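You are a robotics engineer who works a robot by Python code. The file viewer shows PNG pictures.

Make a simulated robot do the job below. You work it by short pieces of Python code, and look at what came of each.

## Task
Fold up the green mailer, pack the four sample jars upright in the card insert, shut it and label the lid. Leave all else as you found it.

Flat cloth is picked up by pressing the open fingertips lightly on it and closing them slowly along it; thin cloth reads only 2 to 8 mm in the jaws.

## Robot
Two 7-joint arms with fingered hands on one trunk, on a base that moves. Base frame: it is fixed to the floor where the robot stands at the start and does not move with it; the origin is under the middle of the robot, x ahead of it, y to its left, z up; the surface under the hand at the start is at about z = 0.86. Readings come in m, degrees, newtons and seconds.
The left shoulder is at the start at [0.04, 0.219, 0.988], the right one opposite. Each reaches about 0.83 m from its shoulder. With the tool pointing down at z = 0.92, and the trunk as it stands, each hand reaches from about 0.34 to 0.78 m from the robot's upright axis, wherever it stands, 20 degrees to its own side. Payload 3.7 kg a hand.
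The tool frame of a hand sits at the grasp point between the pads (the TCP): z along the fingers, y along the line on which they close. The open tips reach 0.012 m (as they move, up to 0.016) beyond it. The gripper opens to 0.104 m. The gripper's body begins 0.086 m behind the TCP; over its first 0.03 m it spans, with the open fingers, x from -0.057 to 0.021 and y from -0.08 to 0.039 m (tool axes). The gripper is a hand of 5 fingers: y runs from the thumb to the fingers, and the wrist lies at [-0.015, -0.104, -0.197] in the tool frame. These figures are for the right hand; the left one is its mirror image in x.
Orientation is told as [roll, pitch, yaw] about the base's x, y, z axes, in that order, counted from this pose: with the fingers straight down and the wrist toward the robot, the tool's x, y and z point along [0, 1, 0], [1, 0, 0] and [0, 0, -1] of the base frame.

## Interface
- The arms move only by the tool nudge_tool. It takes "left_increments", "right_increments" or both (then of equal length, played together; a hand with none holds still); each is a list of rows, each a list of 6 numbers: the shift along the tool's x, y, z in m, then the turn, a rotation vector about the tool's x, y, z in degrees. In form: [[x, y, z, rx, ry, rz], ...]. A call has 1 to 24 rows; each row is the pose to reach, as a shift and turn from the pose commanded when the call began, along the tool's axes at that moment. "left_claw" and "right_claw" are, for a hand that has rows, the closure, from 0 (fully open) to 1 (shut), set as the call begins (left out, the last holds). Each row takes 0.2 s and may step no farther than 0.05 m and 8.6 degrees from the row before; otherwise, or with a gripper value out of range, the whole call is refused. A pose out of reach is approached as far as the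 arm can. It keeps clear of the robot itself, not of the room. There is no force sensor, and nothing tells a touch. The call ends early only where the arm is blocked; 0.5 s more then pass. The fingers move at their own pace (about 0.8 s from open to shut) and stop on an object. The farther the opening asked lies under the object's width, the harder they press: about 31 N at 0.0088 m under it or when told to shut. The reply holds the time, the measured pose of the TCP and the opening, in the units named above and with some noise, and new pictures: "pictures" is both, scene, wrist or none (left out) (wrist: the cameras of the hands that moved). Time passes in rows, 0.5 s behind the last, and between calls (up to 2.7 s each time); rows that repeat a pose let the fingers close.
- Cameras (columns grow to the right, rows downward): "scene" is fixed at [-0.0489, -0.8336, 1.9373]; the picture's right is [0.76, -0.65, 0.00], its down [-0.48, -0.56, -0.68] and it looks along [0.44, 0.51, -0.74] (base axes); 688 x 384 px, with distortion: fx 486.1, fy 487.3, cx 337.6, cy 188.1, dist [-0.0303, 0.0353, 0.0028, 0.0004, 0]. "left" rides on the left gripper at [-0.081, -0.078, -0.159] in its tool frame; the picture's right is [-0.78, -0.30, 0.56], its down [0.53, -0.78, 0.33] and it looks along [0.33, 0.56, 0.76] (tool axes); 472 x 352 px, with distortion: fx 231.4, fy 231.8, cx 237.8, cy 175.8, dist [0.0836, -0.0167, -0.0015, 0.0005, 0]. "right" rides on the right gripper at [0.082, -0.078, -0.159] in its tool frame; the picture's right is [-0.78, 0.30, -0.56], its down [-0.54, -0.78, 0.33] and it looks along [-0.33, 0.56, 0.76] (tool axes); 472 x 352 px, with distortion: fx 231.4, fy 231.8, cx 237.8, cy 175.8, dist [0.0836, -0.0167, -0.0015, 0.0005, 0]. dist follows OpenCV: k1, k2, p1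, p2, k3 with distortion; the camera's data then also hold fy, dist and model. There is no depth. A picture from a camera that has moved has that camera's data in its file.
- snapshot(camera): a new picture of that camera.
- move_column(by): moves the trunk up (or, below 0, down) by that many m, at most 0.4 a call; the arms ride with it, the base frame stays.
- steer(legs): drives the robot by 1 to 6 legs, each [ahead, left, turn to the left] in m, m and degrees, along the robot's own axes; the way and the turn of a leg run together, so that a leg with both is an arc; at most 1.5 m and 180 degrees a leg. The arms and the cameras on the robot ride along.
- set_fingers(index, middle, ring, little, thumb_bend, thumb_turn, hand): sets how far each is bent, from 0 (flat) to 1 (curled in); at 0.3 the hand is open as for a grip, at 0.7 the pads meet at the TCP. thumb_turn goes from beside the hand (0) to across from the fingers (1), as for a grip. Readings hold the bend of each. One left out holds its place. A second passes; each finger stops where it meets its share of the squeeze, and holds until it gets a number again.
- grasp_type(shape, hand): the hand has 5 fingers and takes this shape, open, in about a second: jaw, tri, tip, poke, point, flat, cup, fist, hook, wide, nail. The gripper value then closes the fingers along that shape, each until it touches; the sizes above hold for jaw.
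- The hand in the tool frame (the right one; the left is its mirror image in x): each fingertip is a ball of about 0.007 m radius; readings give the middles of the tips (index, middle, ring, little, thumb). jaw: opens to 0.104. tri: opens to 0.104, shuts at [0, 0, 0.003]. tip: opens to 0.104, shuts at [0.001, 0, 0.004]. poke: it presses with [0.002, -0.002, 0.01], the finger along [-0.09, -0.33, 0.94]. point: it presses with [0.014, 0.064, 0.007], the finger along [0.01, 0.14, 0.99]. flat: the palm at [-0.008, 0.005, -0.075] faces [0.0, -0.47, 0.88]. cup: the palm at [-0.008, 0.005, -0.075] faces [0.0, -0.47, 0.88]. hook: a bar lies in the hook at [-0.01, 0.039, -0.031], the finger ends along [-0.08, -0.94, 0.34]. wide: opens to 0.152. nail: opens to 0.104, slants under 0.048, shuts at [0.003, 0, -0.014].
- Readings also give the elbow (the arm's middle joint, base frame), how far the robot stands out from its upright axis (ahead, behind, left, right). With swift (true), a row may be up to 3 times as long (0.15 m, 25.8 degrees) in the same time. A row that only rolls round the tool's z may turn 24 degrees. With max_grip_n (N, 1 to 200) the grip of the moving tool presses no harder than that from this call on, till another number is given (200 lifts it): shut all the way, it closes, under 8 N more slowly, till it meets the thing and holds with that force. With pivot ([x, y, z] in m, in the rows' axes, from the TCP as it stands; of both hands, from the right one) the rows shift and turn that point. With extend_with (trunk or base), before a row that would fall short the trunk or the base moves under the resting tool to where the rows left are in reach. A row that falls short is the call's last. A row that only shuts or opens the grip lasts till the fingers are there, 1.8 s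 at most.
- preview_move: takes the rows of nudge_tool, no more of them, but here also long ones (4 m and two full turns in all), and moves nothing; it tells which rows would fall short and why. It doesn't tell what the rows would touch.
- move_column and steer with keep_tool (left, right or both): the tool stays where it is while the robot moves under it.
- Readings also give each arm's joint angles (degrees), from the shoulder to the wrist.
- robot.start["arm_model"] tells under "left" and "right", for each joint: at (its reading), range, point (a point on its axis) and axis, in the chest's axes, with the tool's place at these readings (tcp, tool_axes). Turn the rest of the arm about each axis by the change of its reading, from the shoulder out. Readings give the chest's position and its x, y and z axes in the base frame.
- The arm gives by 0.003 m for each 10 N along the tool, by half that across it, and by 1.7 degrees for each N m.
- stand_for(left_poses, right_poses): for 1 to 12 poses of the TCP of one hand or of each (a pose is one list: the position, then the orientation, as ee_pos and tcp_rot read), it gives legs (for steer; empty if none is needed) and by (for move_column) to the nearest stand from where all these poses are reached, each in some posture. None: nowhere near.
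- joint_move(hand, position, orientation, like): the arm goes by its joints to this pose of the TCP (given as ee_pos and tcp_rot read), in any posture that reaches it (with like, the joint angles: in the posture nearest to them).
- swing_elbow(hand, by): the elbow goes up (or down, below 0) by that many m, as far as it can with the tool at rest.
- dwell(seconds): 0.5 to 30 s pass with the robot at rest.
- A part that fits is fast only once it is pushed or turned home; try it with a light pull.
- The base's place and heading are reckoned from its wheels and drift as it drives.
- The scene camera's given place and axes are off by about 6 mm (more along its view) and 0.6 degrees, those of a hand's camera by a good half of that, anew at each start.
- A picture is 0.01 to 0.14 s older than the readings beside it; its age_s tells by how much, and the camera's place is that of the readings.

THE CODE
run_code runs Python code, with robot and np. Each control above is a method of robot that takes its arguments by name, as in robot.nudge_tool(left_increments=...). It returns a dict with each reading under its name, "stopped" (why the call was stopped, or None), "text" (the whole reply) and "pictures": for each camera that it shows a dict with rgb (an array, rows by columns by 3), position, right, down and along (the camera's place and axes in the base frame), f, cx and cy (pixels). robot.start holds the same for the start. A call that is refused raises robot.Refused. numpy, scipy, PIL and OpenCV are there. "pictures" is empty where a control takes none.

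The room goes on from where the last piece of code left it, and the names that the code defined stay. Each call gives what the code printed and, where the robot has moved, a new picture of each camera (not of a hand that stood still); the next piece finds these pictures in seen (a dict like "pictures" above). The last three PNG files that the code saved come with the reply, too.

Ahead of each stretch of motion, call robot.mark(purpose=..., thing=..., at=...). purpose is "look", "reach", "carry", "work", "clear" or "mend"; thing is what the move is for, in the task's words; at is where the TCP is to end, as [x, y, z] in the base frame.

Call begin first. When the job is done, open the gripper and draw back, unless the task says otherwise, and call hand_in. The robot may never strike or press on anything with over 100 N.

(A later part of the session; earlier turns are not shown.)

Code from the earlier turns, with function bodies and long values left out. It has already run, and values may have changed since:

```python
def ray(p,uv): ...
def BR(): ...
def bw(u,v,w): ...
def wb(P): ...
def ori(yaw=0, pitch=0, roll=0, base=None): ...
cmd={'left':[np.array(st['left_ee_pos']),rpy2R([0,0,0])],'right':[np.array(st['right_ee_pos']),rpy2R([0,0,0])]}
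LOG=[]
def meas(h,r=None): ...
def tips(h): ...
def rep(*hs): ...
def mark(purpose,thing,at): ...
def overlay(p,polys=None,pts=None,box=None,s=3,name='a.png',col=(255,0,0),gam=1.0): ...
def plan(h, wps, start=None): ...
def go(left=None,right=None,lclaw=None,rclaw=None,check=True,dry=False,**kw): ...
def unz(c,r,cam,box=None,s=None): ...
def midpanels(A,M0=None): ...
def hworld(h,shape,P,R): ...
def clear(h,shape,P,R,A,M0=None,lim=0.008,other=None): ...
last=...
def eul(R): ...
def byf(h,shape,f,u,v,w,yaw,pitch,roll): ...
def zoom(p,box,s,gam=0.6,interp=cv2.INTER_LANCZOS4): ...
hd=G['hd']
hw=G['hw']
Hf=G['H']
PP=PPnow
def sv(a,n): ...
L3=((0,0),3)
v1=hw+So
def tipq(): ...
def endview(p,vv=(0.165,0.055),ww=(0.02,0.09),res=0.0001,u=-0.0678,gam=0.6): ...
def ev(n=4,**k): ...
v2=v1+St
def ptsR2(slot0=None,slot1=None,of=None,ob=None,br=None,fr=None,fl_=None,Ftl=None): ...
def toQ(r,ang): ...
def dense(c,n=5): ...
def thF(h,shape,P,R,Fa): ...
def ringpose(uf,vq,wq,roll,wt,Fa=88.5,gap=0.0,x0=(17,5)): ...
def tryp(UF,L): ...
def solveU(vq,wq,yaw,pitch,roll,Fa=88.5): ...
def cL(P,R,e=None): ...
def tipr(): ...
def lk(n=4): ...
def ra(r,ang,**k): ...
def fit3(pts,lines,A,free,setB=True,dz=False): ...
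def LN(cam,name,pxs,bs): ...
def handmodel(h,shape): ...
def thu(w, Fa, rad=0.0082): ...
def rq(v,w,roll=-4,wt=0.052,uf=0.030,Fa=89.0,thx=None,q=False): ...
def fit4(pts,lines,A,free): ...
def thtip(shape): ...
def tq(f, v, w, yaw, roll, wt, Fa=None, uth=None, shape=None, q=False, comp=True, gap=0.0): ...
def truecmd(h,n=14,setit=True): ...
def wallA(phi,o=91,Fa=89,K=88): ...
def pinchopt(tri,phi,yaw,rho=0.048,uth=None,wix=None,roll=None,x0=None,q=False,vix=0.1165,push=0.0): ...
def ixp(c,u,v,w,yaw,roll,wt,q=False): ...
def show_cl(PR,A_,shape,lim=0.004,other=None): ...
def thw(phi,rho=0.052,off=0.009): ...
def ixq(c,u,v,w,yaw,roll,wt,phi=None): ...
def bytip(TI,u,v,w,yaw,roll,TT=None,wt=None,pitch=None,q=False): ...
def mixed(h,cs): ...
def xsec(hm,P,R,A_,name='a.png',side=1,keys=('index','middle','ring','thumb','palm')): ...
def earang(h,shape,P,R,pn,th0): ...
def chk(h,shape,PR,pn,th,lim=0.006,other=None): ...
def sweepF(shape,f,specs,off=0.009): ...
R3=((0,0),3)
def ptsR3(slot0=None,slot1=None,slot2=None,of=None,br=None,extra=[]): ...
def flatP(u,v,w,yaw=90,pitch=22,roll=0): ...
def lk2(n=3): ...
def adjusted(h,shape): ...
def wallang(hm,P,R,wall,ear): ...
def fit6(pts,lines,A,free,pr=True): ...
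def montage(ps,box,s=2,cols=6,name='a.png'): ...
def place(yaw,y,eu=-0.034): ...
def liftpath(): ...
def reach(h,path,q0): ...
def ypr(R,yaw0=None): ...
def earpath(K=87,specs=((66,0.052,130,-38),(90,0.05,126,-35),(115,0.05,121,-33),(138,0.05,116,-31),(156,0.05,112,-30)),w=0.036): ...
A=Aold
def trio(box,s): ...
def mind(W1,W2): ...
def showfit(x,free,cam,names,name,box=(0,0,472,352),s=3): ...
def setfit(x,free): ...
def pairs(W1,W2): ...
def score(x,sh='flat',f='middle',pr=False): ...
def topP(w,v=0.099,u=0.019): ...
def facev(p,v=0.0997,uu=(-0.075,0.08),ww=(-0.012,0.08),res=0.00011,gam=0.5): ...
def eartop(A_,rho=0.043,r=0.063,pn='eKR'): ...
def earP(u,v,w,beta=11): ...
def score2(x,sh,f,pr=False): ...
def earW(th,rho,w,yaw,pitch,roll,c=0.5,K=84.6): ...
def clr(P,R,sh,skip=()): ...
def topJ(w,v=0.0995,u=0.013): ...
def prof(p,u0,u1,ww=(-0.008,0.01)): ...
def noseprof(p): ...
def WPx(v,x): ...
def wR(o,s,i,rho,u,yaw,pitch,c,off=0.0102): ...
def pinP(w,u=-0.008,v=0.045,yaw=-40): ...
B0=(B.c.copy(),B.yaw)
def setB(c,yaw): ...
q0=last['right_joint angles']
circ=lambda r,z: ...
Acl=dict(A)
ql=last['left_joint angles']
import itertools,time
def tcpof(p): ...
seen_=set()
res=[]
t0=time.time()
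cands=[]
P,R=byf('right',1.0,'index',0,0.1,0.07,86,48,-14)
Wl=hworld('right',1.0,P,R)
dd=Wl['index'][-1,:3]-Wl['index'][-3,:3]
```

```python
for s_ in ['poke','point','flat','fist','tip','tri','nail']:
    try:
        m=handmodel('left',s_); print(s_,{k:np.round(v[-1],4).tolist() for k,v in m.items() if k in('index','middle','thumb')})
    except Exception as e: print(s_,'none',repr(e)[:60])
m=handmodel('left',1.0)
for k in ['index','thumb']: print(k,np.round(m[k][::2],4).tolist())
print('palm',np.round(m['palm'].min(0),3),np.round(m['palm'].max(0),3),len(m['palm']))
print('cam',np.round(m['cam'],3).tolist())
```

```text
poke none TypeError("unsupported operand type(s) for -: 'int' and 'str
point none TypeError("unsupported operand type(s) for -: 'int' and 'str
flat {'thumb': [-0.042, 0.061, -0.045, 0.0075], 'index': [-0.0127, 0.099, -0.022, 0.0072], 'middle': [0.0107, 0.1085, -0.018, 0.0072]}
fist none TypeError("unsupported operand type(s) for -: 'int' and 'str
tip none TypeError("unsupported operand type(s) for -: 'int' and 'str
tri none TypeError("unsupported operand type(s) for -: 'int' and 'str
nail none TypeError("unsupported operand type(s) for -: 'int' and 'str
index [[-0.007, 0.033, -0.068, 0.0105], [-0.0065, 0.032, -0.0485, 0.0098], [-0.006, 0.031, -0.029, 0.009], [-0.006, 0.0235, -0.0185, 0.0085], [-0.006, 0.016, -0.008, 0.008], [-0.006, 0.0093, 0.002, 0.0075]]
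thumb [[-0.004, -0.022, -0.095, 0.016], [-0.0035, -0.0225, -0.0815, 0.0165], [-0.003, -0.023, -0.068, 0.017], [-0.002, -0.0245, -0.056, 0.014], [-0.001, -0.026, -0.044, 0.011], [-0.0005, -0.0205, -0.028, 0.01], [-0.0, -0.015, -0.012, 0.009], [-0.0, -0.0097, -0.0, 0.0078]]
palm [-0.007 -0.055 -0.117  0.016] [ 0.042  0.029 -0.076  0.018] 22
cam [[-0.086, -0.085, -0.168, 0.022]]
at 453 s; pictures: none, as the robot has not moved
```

```python
setB((0.535,0.085),-20)
Acl=dict(A); Acl.update(oR=90,sR=88,iR=92,eFR=89,eKR=89)
PR=bw(-0.015,-0.104,0.032); Wr=hworld('right',0.9,PR,ori(100,0,0)); Wr2=hworld('right',0.74,PR,ori(100,0,0))
o=[]
for c in [0.3,0.5,0.7]:
 for u in [-0.056,-0.048]:
  for yaw in [-30,-15,0]:
    for pitch in [10,20,30,40]:
        for roll in [0,10]:
            P,R=byf('left',c,'index',u,-0.0995,0.073,yaw,pitch,roll); Wl=hworld('left',c,P,R)
            d=min(mind(Wl,Wr),mind(Wl,Wr2))
            if d>0.008:
                cl=[x_ for x_ in clear('left',c,P,R,Acl,lim=0.008) if not x_[1].startswith('index')]
                ix=Wl['index'][:,:3]; f=lambda a,b:int(np.degrees(np.arccos((a-b)[2]/np.linalg.norm(a-b))))
                o.append((round(float(d)*1000),c,u,yaw,pitch,roll,'mcp',f(ix[0],ix[-1]),'pip',f(ix[4],ix[-1]),reach('left',[(P,R)],ql)[0],cl[:2]))
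o.sort(reverse=True)
for x_ in o: 
    if x_[7]<26: print(x_)
setB(*B0)
```

```text
(12, 0.7, -0.056, 0, 30, 10, 'mcp', 23, 'pip', 11, '20', [])
(11, 0.5, -0.056, 0, 20, 10, 'mcp', 22, 'pip', 11, '18', [])
(9, 0.7, -0.056, 0, 30, 0, 'mcp', 21, 'pip', 7, '22', [])
(9, 0.5, -0.056, 0, 20, 0, 'mcp', 19, 'pip', 6, '23', [])
(9, 0.3, -0.056, 0, 10, 10, 'mcp', 20, 'pip', 11, '23', [])
(9, 0.3, -0.056, 0, 10, 0, 'mcp', 17, 'pip', 6, '27', [])
at 453 s; pictures: none, as the robot has not moved
```

```python
print(wb(cmd['left'][0]),eul(cmd['left'][1]),wb(cmd['right'][0]),eul(cmd['right'][1]))
uL=wb(cmd['left'][0]); eL=eul(cmd['left'][1])
WL=[];WR=[]
c1=np.array([0.535,0.085]); y1=-20.0; N=7
for k in range(1,N+1):
    s=(1-np.cos(np.pi*k/N))/2
    setB(B0[0][:2]*(1-s)+c1*s,B0[1]*(1-s)+y1*s)
    WL.append((bw(uL[0],uL[1],uL[2]+0.0025),ori(*eL),1))
    WR.append((bw(-0.015,-0.1035,0.033),ori(93+2*s,0,0),1))
WL.append((bw(uL[0],uL[1],uL[2]+0.001),ori(*eL),3))
WR.append((bw(-0.015,-0.1035,0.0255),ori(95,0,8),3))
print(reach('left',[w[:2] for w in WL],ql),reach('right',[w[:2] for w in WR],q0))
mark('carry','green mailer, back onto the bench',WR[-1][0])
go(left=WL,right=WR)
lk2(3); print([np.round(wb(t),4).tolist() for t in tips('right')])
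```

```text
[-0.0204218   0.04106364  0.00659197] [-40.   8.  -0.] [-0.015  -0.1035  0.0345] [93. -0.  0.]
('51 52 53 54 55 56 56 56', array([ 60,  38, -54,  82,  78, -58, -18])) ('47 48 47 45 41 38 36 31', array([ 76,   8, -64,  46,  97, -80, -51]))
left tcp [0.5304 0.1312 0.8732] box [-0.0201  0.0418  0.0121] err mm [0.3 0.8 4.5] deg [-0.1 -0.4 -0.1] gap 0.0 bend [0.7, 0.71, 0.71, 0.71, 0.7, 1.0] q [ 67  42 -65  83  84 -52 -17]
right tcp [ 0.4856 -0.0056  0.8944] box [-0.0154 -0.102   0.0333] err mm [-0.4  1.5  7.8] deg [ 0.5 -0.5  0.3] gap 0.008 bend [0.67, 0.7, 0.71, 0.7, 0.67, 1.0] q [ 75   8 -58  48  92 -82 -50]
[[-0.0236, -0.0919, 0.0304], [-0.0055, -0.0915, 0.0301], [0.0108, -0.093, 0.0323], [0.0266, -0.0887, 0.0404], [-0.019, -0.1095, 0.0334]]
at 456 s; pictures: scene, right, left, a.png, b.png, c.png
```

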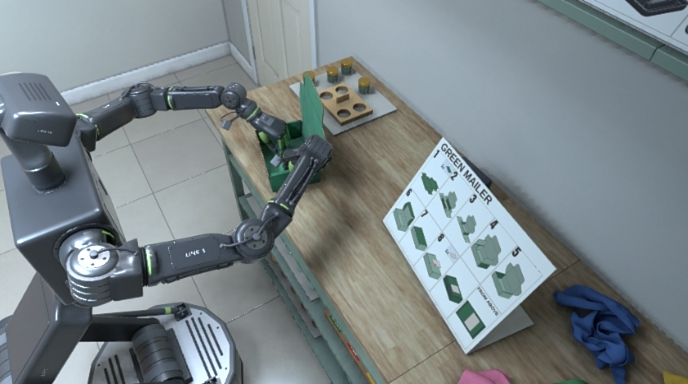

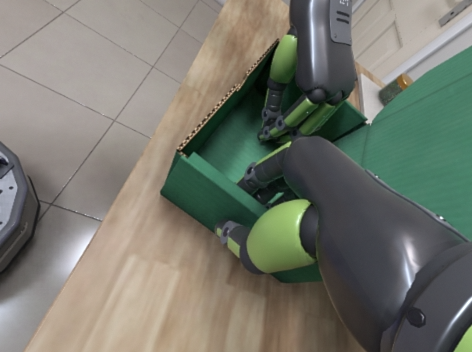

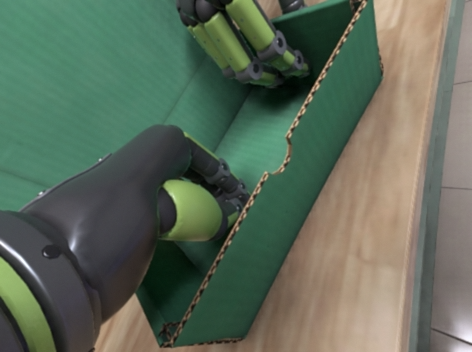

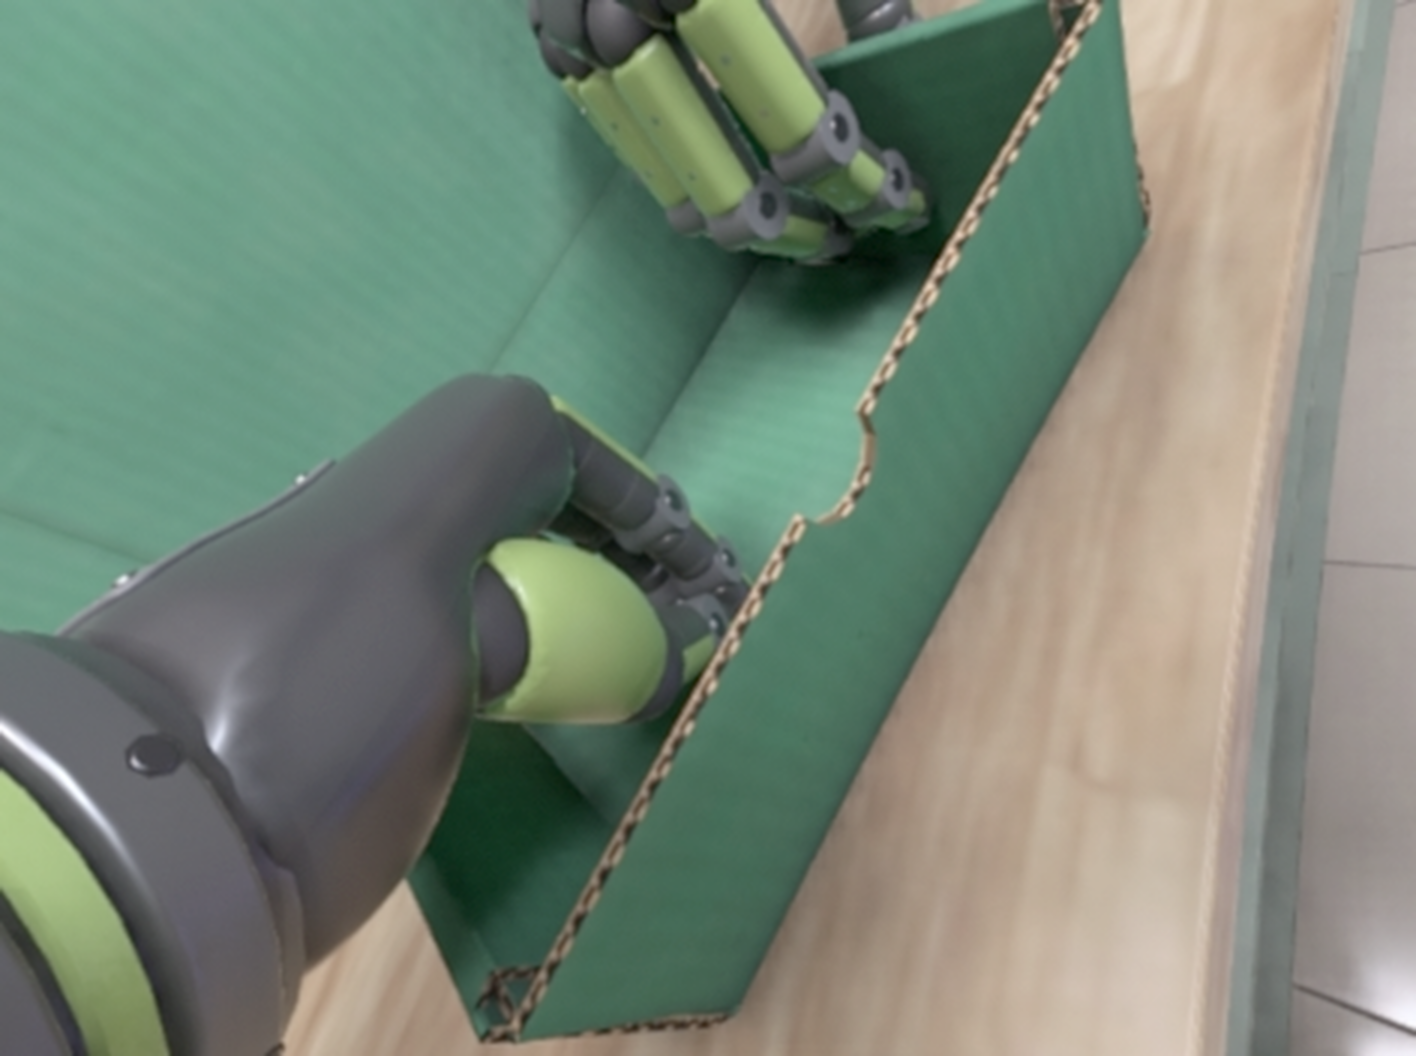

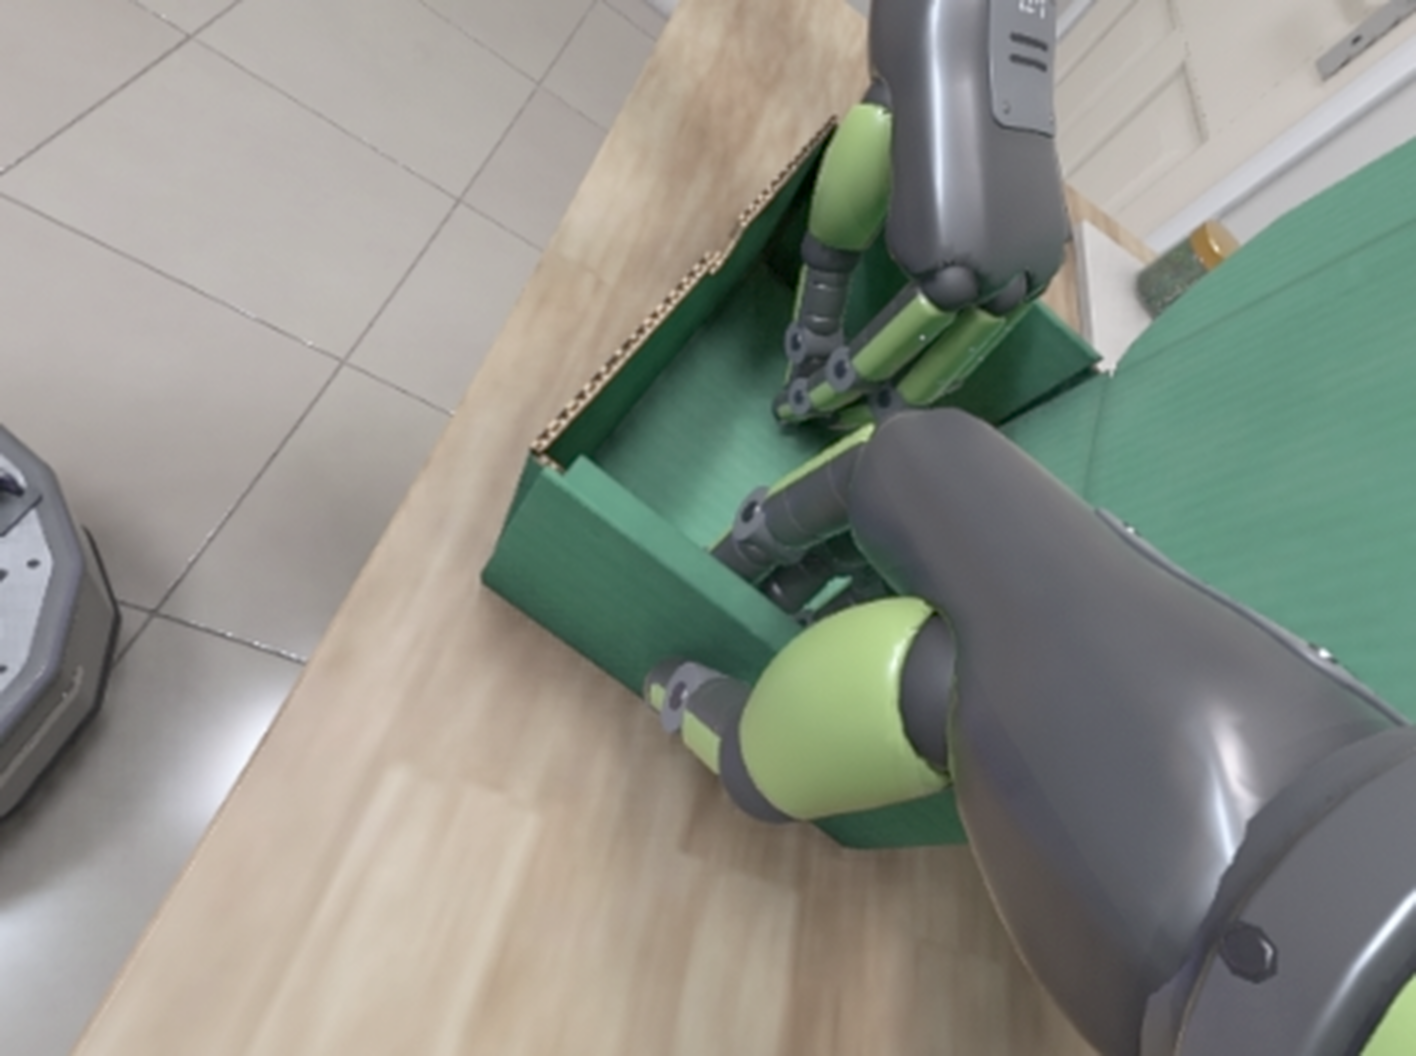

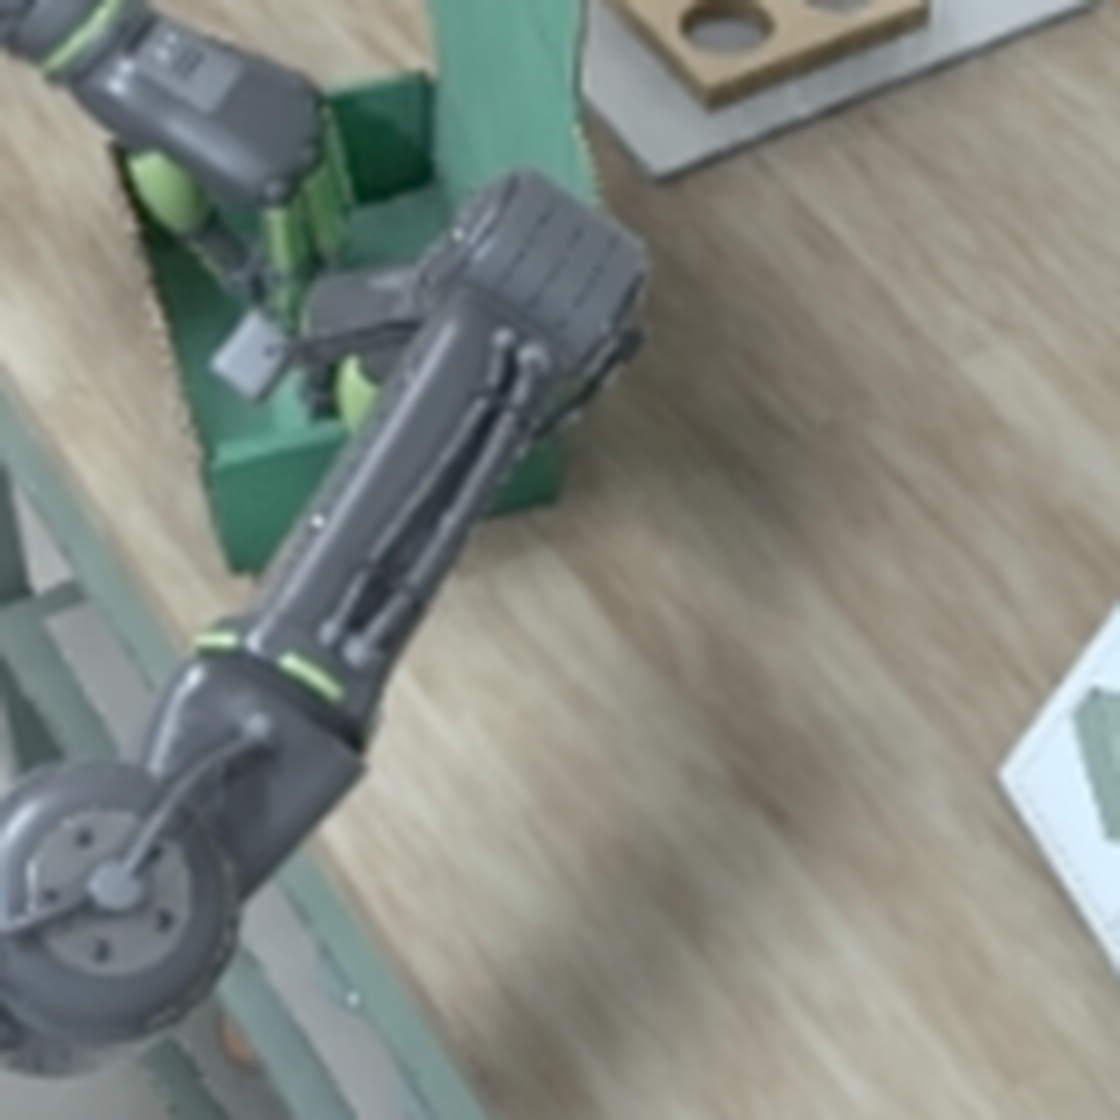

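```python
A.update(oR=90,sR=70,iR=110,eFR=89,eKR=89)
pts=[('right','oR',-0.0722,-hw,-0.003,(482,578),R3),('right','oR',-0.0722,-v1,-0.003,(545,466),R3),('right','sR',-0.0678,-v2-0.001,-0.003,(584,456),R3),
('right','F',-(hd+Hf),-0.105,-0.003,(531,448),R3),('right','oR',0.0722,-hw,-0.003,(845,848),R3),('right','F',-(hd+Hf),0.105,-0.003,(835,117),R3),
('right','F',-(hd+Hf),-0.011,-0.0015,(714,256),R3),('right','F',-(hd+Hf),0.011,-0.0015,(747,213),R3),
('left','F',-(hd+Hf),-0.011,-0.0015,(862,410),L3),('left','F',-(hd+Hf),0.011,-0.0015,(799,520),L3),('left','base',-hd,0.105,-0.003,(735,1015),L3),('left','base',-hd,-0.105,-0.003,(1150,230),L3)]
fr_=['oR','sR','F']
x=fit6(pts,[],A,fr_)
```

```text
d(uvw) [-1.   4.3 -0.3] rot [ 0.25  0.61 -3.9 ] {'oR': np.float64(90.6), 'sR': np.float64(106.8), 'F': np.float64(85.1)} [1.2 0.3 0.4 1.7 1.6 0.7 0.3 3.7 0.9 2.1 6.1 6.1] []
at 456 s; pictures: none, as the robot has not moved
```

```python
pts2=[q for i,q in enumerate(pts) if i not in (2,7,10,11)]+[('left','F',-hd,0.1052,-0.003,(735,1015),L3),('left','F',-hd,-0.1052,-0.003,(1147,232),L3),('left','F',-(hd+Hf),0.105,-0.0015,(517,1036),L3)]
fr_=['oR','F']
x=fit6(pts2,[],A,fr_); setfit(x,fr_)
pn=midpanels(A); keys=['base','F','K','oR','iR','sR','oL','iL','lid']
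overlay(PP['left'],{k:pn[k] for k in keys},s=3,name='a.png',gam=0.7); overlay(PP['right'],{k:pn[k] for k in keys},s=3,name='b.png',gam=0.7)
rep(); print([np.round(wb(t),4).tolist() for t in tips('right')])
```

```text
d(uvw) [-1.4  5.  -0.6] rot [ 0.09  0.46 -3.54] {'oR': np.float64(90.4), 'F': np.float64(85.2)} [0.9 0.5 1.8 2.6 1.4 0.6 1.1 1.4 3.6 3.6 1.6] []
B [0.5354 0.0901 0.8611] -23.5
left tcp [0.5304 0.1312 0.8732] box [-0.021   0.0357  0.0121] err mm [0.2 0.8 4.5] deg [-0.1 -0.4 -0.1] gap 0.0 bend [0.7, 0.71, 0.71, 0.71, 0.7, 1.0] q [ 67  42 -65  83  84 -52 -17]
right tcp [ 0.4856 -0.0056  0.8944] box [-0.0074 -0.1077  0.0333] err mm [-0.5  1.4  7.8] deg [ 0.6 -0.4  0.3] gap 0.008 bend [0.67, 0.7, 0.71, 0.7, 0.67, 1.0] q [ 75   8 -58  48  92 -82 -50]
[[-0.0161, -0.0981, 0.0304], [0.0019, -0.0966, 0.0301], [0.0183, -0.097, 0.0323], [0.0337, -0.0917, 0.0404], [-0.0105, -0.1153, 0.0334]]
at 456 s; pictures: a.png, b.png
```

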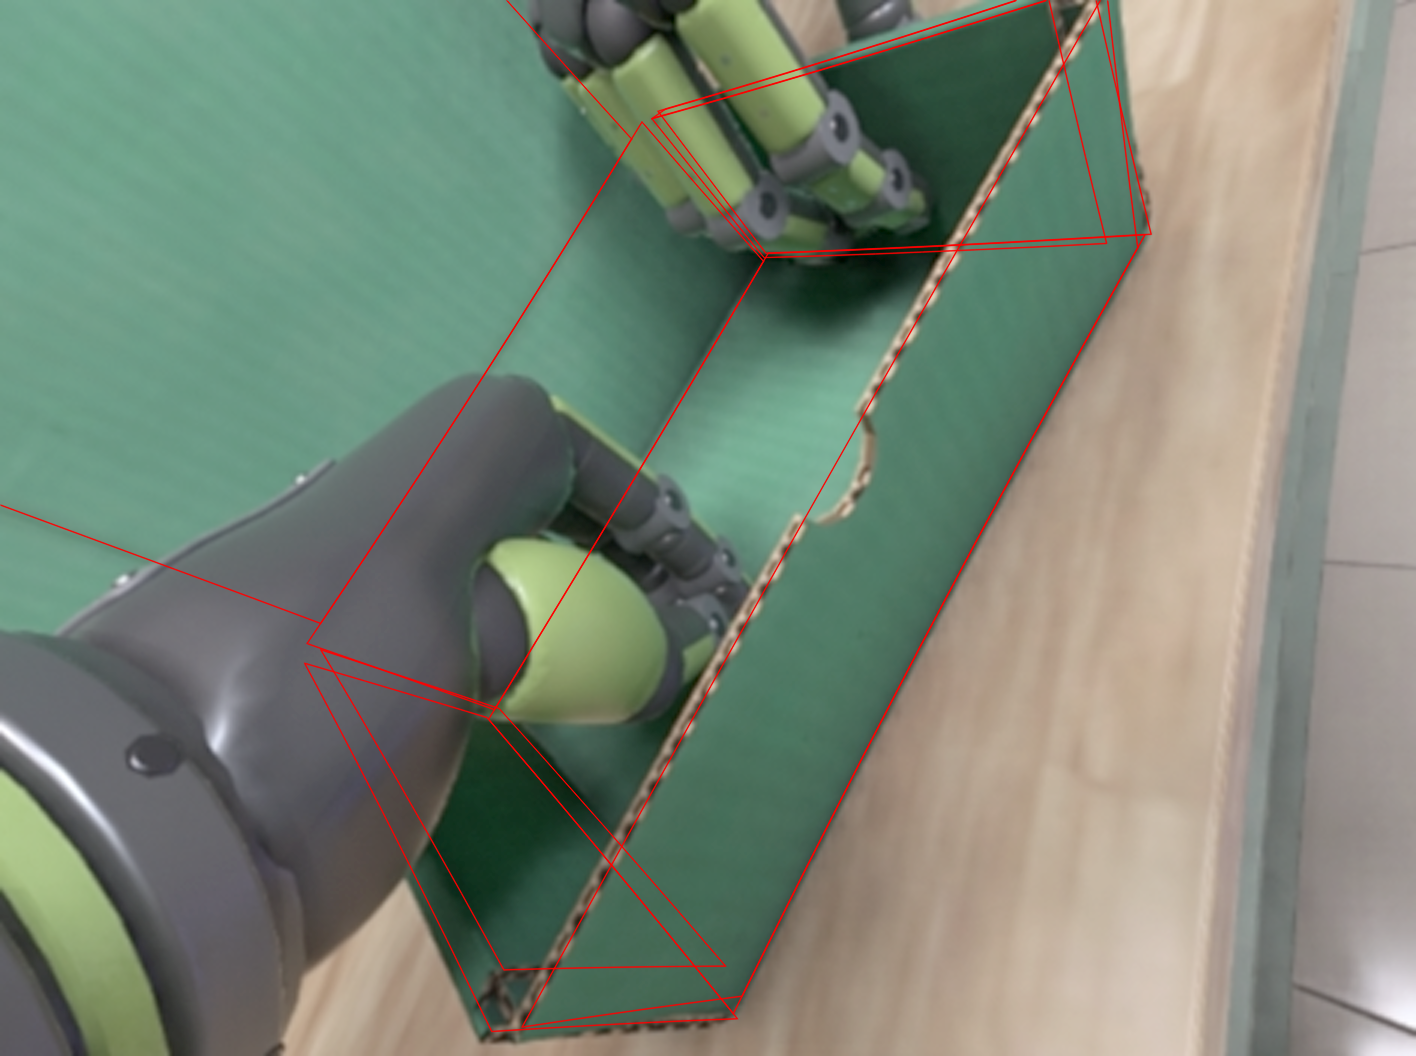

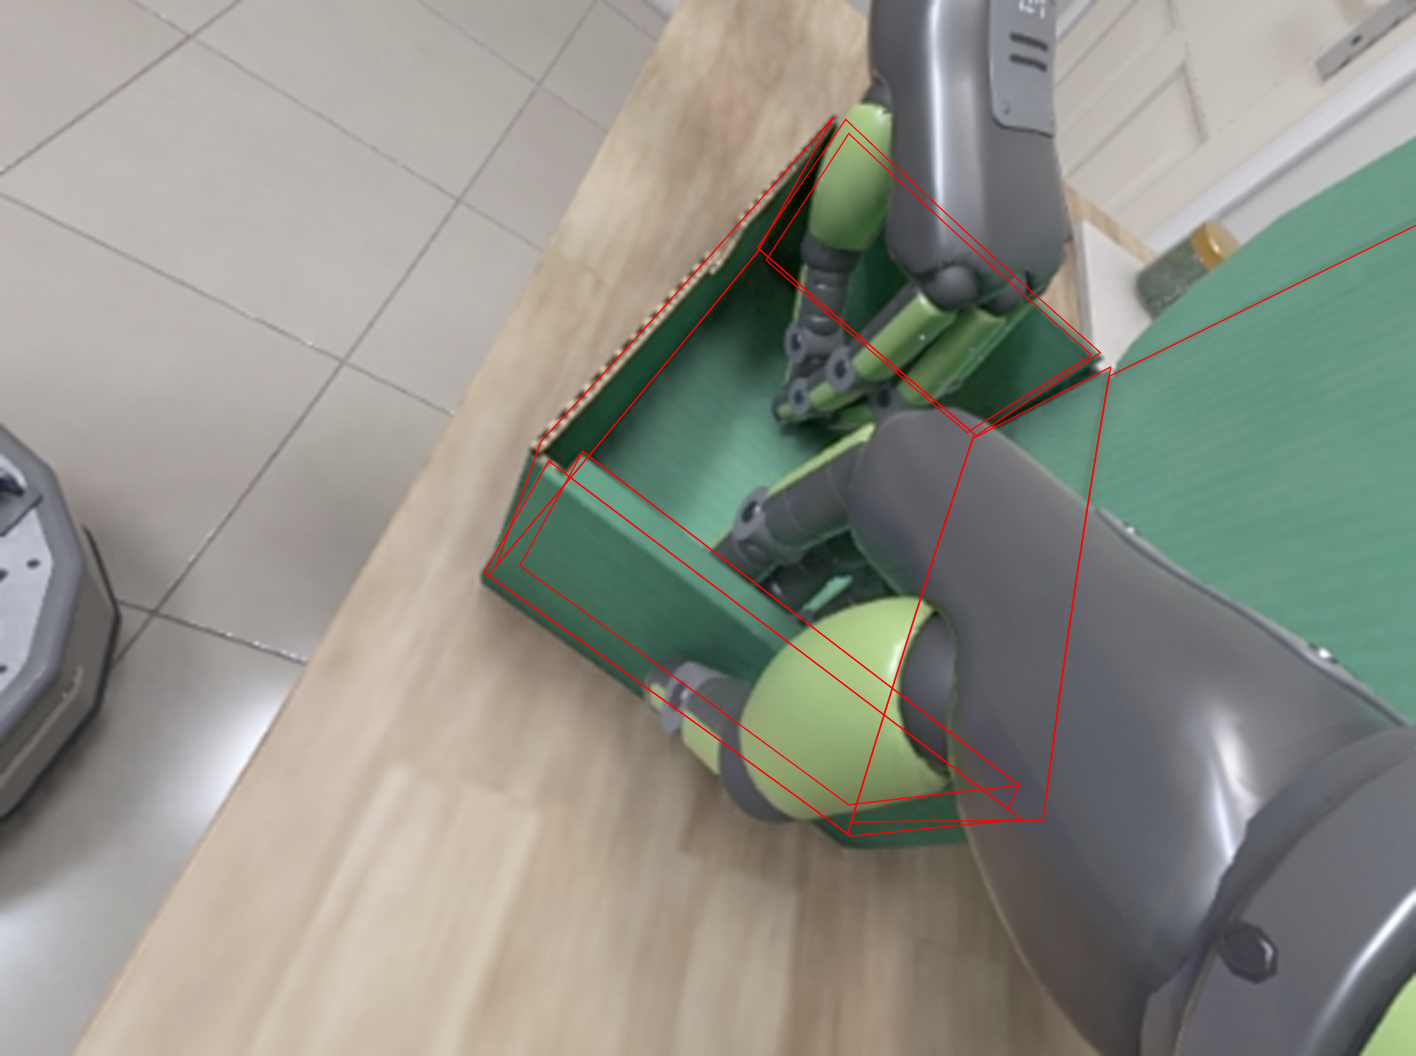

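```python
Acl=dict(A)
Wr=hworld('right',0.9,*meas('right'))
def topL(w,v=-0.1005,u=-0.053,c=0.5,yaw=-5,pitch=20,roll=5): return byf('left',c,'index',u,v,w,yaw,pitch,roll)
Pa,Ra=cmd['left']; ua=wb(Pa)
WL=[(bw(ua[0]-0.002,ua[1]-0.003,0.055),ori(-33,10,0),2),(bw(-0.04,0.015,0.092),ori(-22,15,2),1),(bw(-0.066,-0.035,0.097),ori(-12,19,4),2),(*topL(0.088),2)]
for P,R in plan('left',WL):
    print(np.round(wb(P),3),clear('left',0.5,P,R,Acl,lim=0.012,other=Wr)[:4],round(mind(hworld('left',0.5,P,R),Wr)*1000))
for w in [0.075,0.066]:
    P,R=topL(w); print(w,clear('left',0.5,P,R,Acl,lim=0.008)[:5],pairs(hworld('left',0.5,P,R),Wr)[:3])
go(left=WL,dry=True);
```

```text
[-0.022  0.033  0.031] [(7, 'thumb8', 'F')] 61
[-0.023  0.032  0.055] [(10, 'thumb11', 'F')] 60
[-0.04   0.015  0.092] [(6, 'thumb15', 'F')] 52
[-0.053 -0.01   0.095] [(7, 'thumb15', 'F')] 32
[-0.066 -0.035  0.097] [] 18
[-0.076 -0.064  0.09 ] [(13, 'index', 'other palm')] 13
[-0.085 -0.092  0.083] [(11, 'index11', 'iR'), (11, 'index11', 'sR')] 21
0.075 [(-2, 'index11', 'iR'), (-2, 'index11', 'sR'), (2, 'index11', 'oR'), (3, 'index11', 'eFR')] [(22.7, 'middle11', 'index3'), (22.9, 'middle6', 'palm0'), (23.2, 'ring6', 'palm0')]
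0.066 [(-8, 'index11', 'iR'), (-6, 'index10', 'sR'), (-5, 'index11', 'eFR'), (-2, 'index11', 'oR')] [(22.1, 'middle11', 'index4'), (23.0, 'ring11', 'index3'), (23.9, 'ring4', 'palm0')]
7 rows every row is in reach
left fingertips at the last pose, as now bent (base frame): [[0.424, 0.03, 0.941], [0.429, 0.046, 0.943], [0.436, 0.062, 0.946], [0.441, 0.075, 0.96], [0.424, 0.038, 0.945]]
at 456 s; pictures: scene
```

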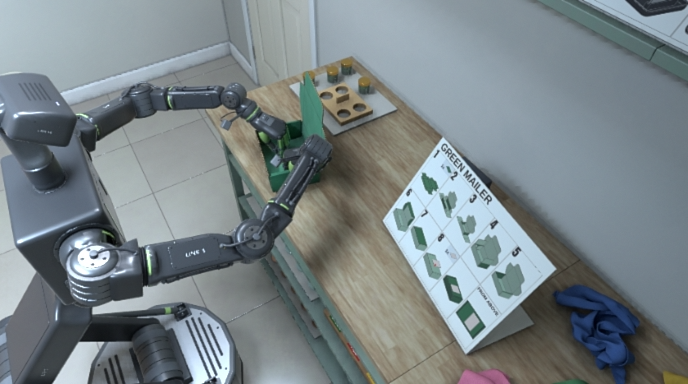

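```python
WL=[(bw(ua[0]+0.002,ua[1]-0.003,0.06),ori(-33,10,0),2),(bw(-0.036,0.018,0.100),ori(-24,14,2),1),(bw(-0.072,-0.035,0.103),ori(-12,19,4),2),(*topL(0.087,u=-0.050),2)]
mark('reach','top of the right side wall',WL[-1][0])
go(left=WL,lclaw=0.5)
rep('right'); lk2(3); print([np.round(wb(t),4).tolist() for t in tips('left')]); print([np.round(wb(t),4).tolist() for t in tips('right')])
```

```text
Traceback (most recent call last):
  File "code463", line 3, in <module>
    go(left=WL,lclaw=0.5)
    ~~^^^^^^^^^^^^^^^^^^^
  File "code13", line 41, in go
    r=upd(robot.nudge_tool(**a,**kw))
          ~~~~~~~~~~~~~~~~^^^^^^^^^^
Refused: row 3 steps farther than a row can; nothing moved
at 456 s; pictures: scene
```

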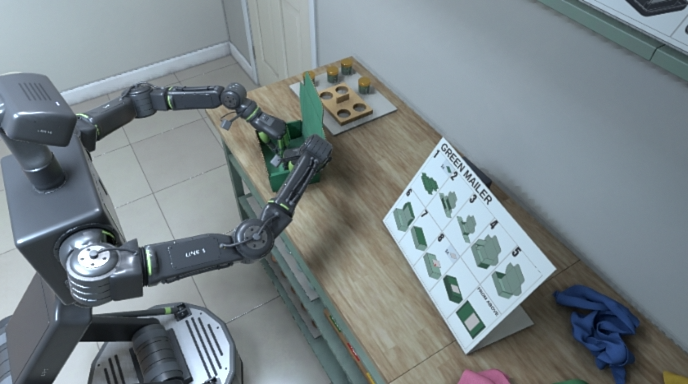

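```python
WL[1]=(WL[1][0],WL[1][1],2)
go(left=WL,lclaw=0.5)
rep('right'); lk2(3); print([np.round(wb(t),4).tolist() for t in tips('left')]); print([np.round(wb(t),4).tolist() for t in tips('right')])
```

```text
left tcp [0.4258 0.0391 0.942 ] box [-0.0801 -0.0906  0.0809] err mm [ 2.1  1.6 -1.1] deg [-0.  -0.1 -0.1] gap 0.0513 bend [0.5, 0.5, 0.5, 0.5, 0.5, 1.0] q [ 68  31 -71 122  24 -84  61]
right tcp [ 0.4851 -0.0029  0.8935] box [-0.0089 -0.1054  0.0324] err mm [-2.1  3.7  6.9] deg [0.9 0.1 0.3] gap 0.0087 bend [0.67, 0.69, 0.7, 0.7, 0.67, 1.0] q [ 75   8 -58  47  93 -82 -50]
[[-0.0486, -0.0992, 0.0881], [-0.0467, -0.0816, 0.0898], [-0.0469, -0.0667, 0.0938], [-0.0487, -0.0523, 0.108], [-0.1109, -0.0877, 0.0664]]
[[-0.0117, -0.095, 0.03], [-0.0008, -0.0945, 0.029], [0.0168, -0.0937, 0.0295], [0.0323, -0.0895, 0.0392], [-0.0067, -0.1123, 0.031]]
at 459 s; pictures: scene, left, a.png, b.png, c.png
```

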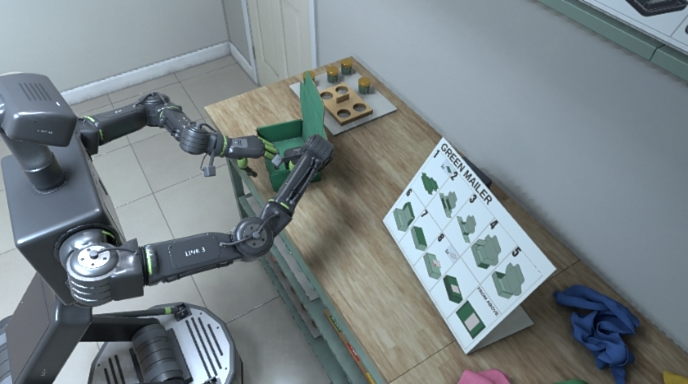

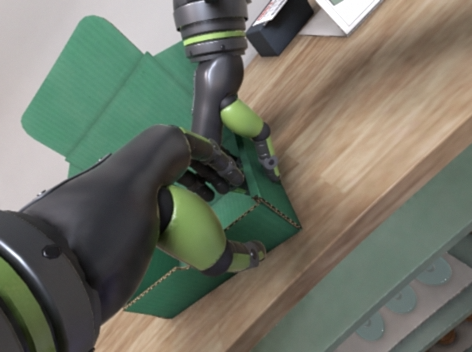

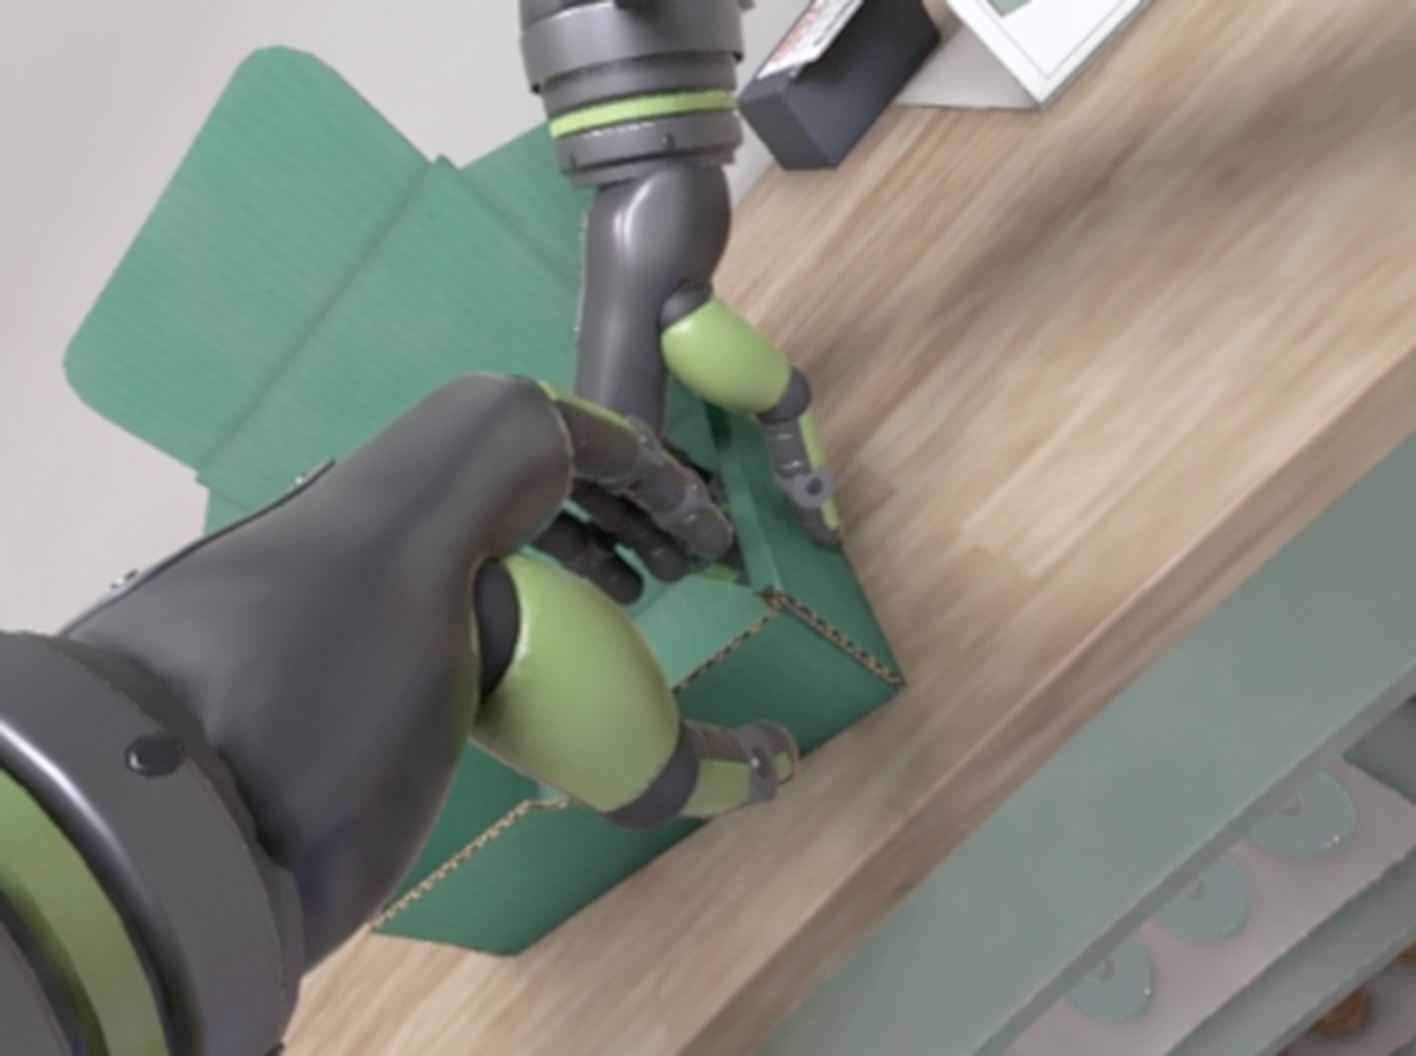

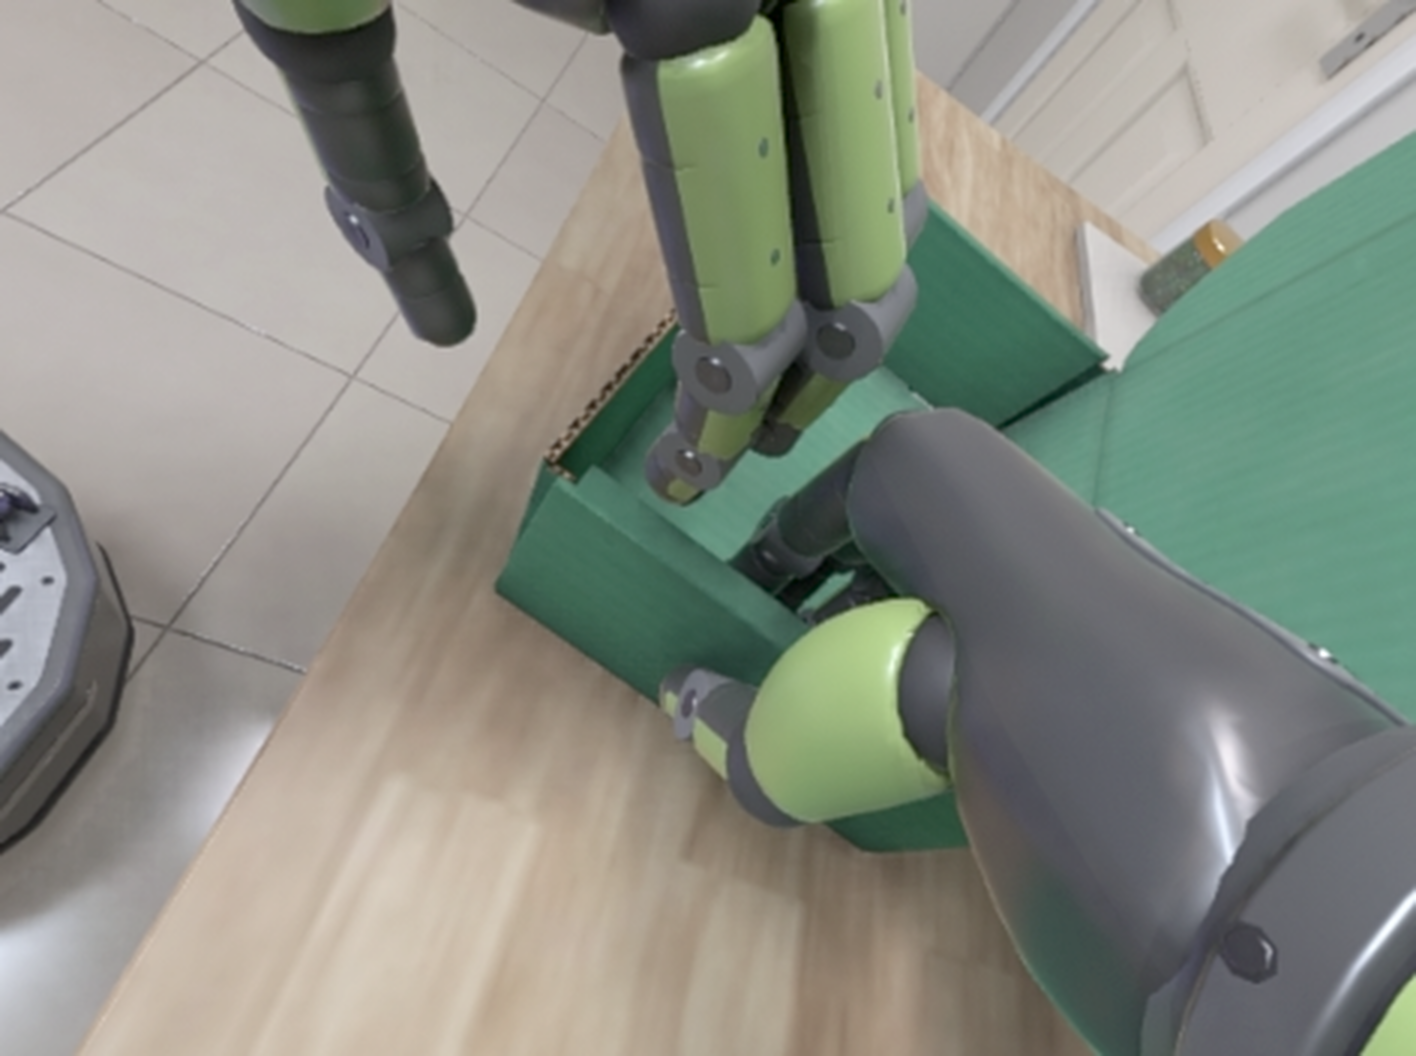

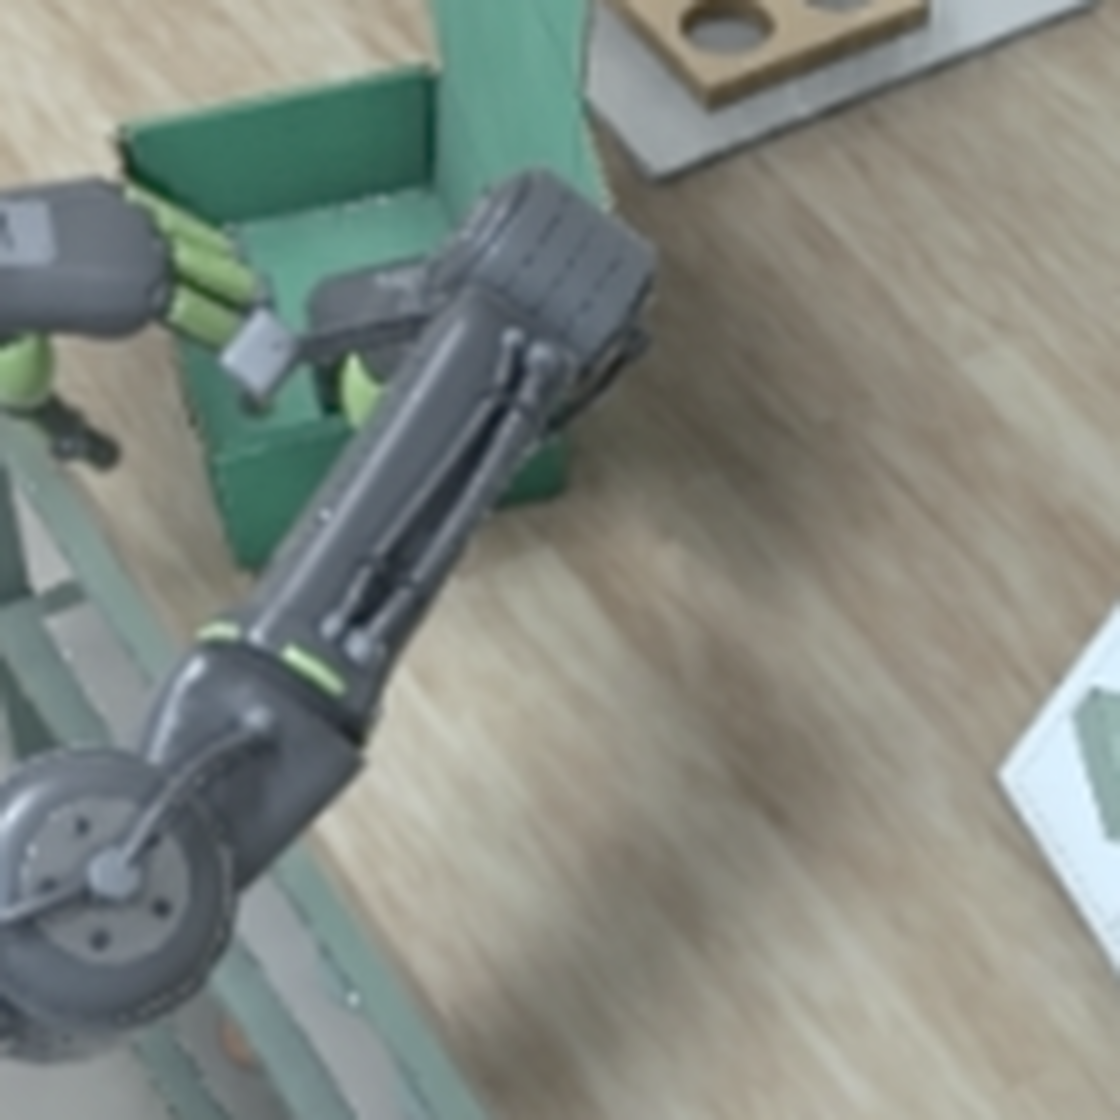

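```python
sv(zoom(PP['left'],(210,140,310,240),12,0.6),'a.png'); sv(zoom(PP['right'],(160,120,260,220),12,0.6),'b.png')
def tri(obs):
    Aa=np.zeros((3,3));b=np.zeros(3);rs=[]
    for p,px in obs:
        r_=ray(p,px); r_=r_[1] if isinstance(r_,tuple) else r_; r_=np.ravel(r_)/np.linalg.norm(r_); c=np.array(p['position']); M=np.eye(3)-np.outer(r_,r_); Aa+=M;b+=M@c;rs.append((M,c))
    X=np.linalg.solve(Aa,b); return X,[round(float(np.linalg.norm(M@(X-c)))*1000,1) for M,c in rs]
def triLR(l,r,zl=L3,zr=R3): return tri([(PP['left'],unz(*l,'left',*zl)),(PP['right'],unz(*r,'right',*zr))])
for n,l,r in [('index',(708,535),(675,478)),('strip in',(750,588),(594,466)),('outer top',(783,597),(555,477)),('outer bot',(905,685),(496,590))]:
    X,e=triLR(l,r); print(n,np.round(wb(X),4),e)
```

```text
index [-0.0484 -0.0994  0.0869] [2.1, 2.1]
strip in [-0.0638 -0.1002  0.0726] [1.5, 1.5]
outer top [-0.0692 -0.1062  0.067 ] [0.5, 0.5]
outer bot [-0.067  -0.107   0.0005] [0.9, 0.9]
at 459 s; pictures: a.png, b.png
```

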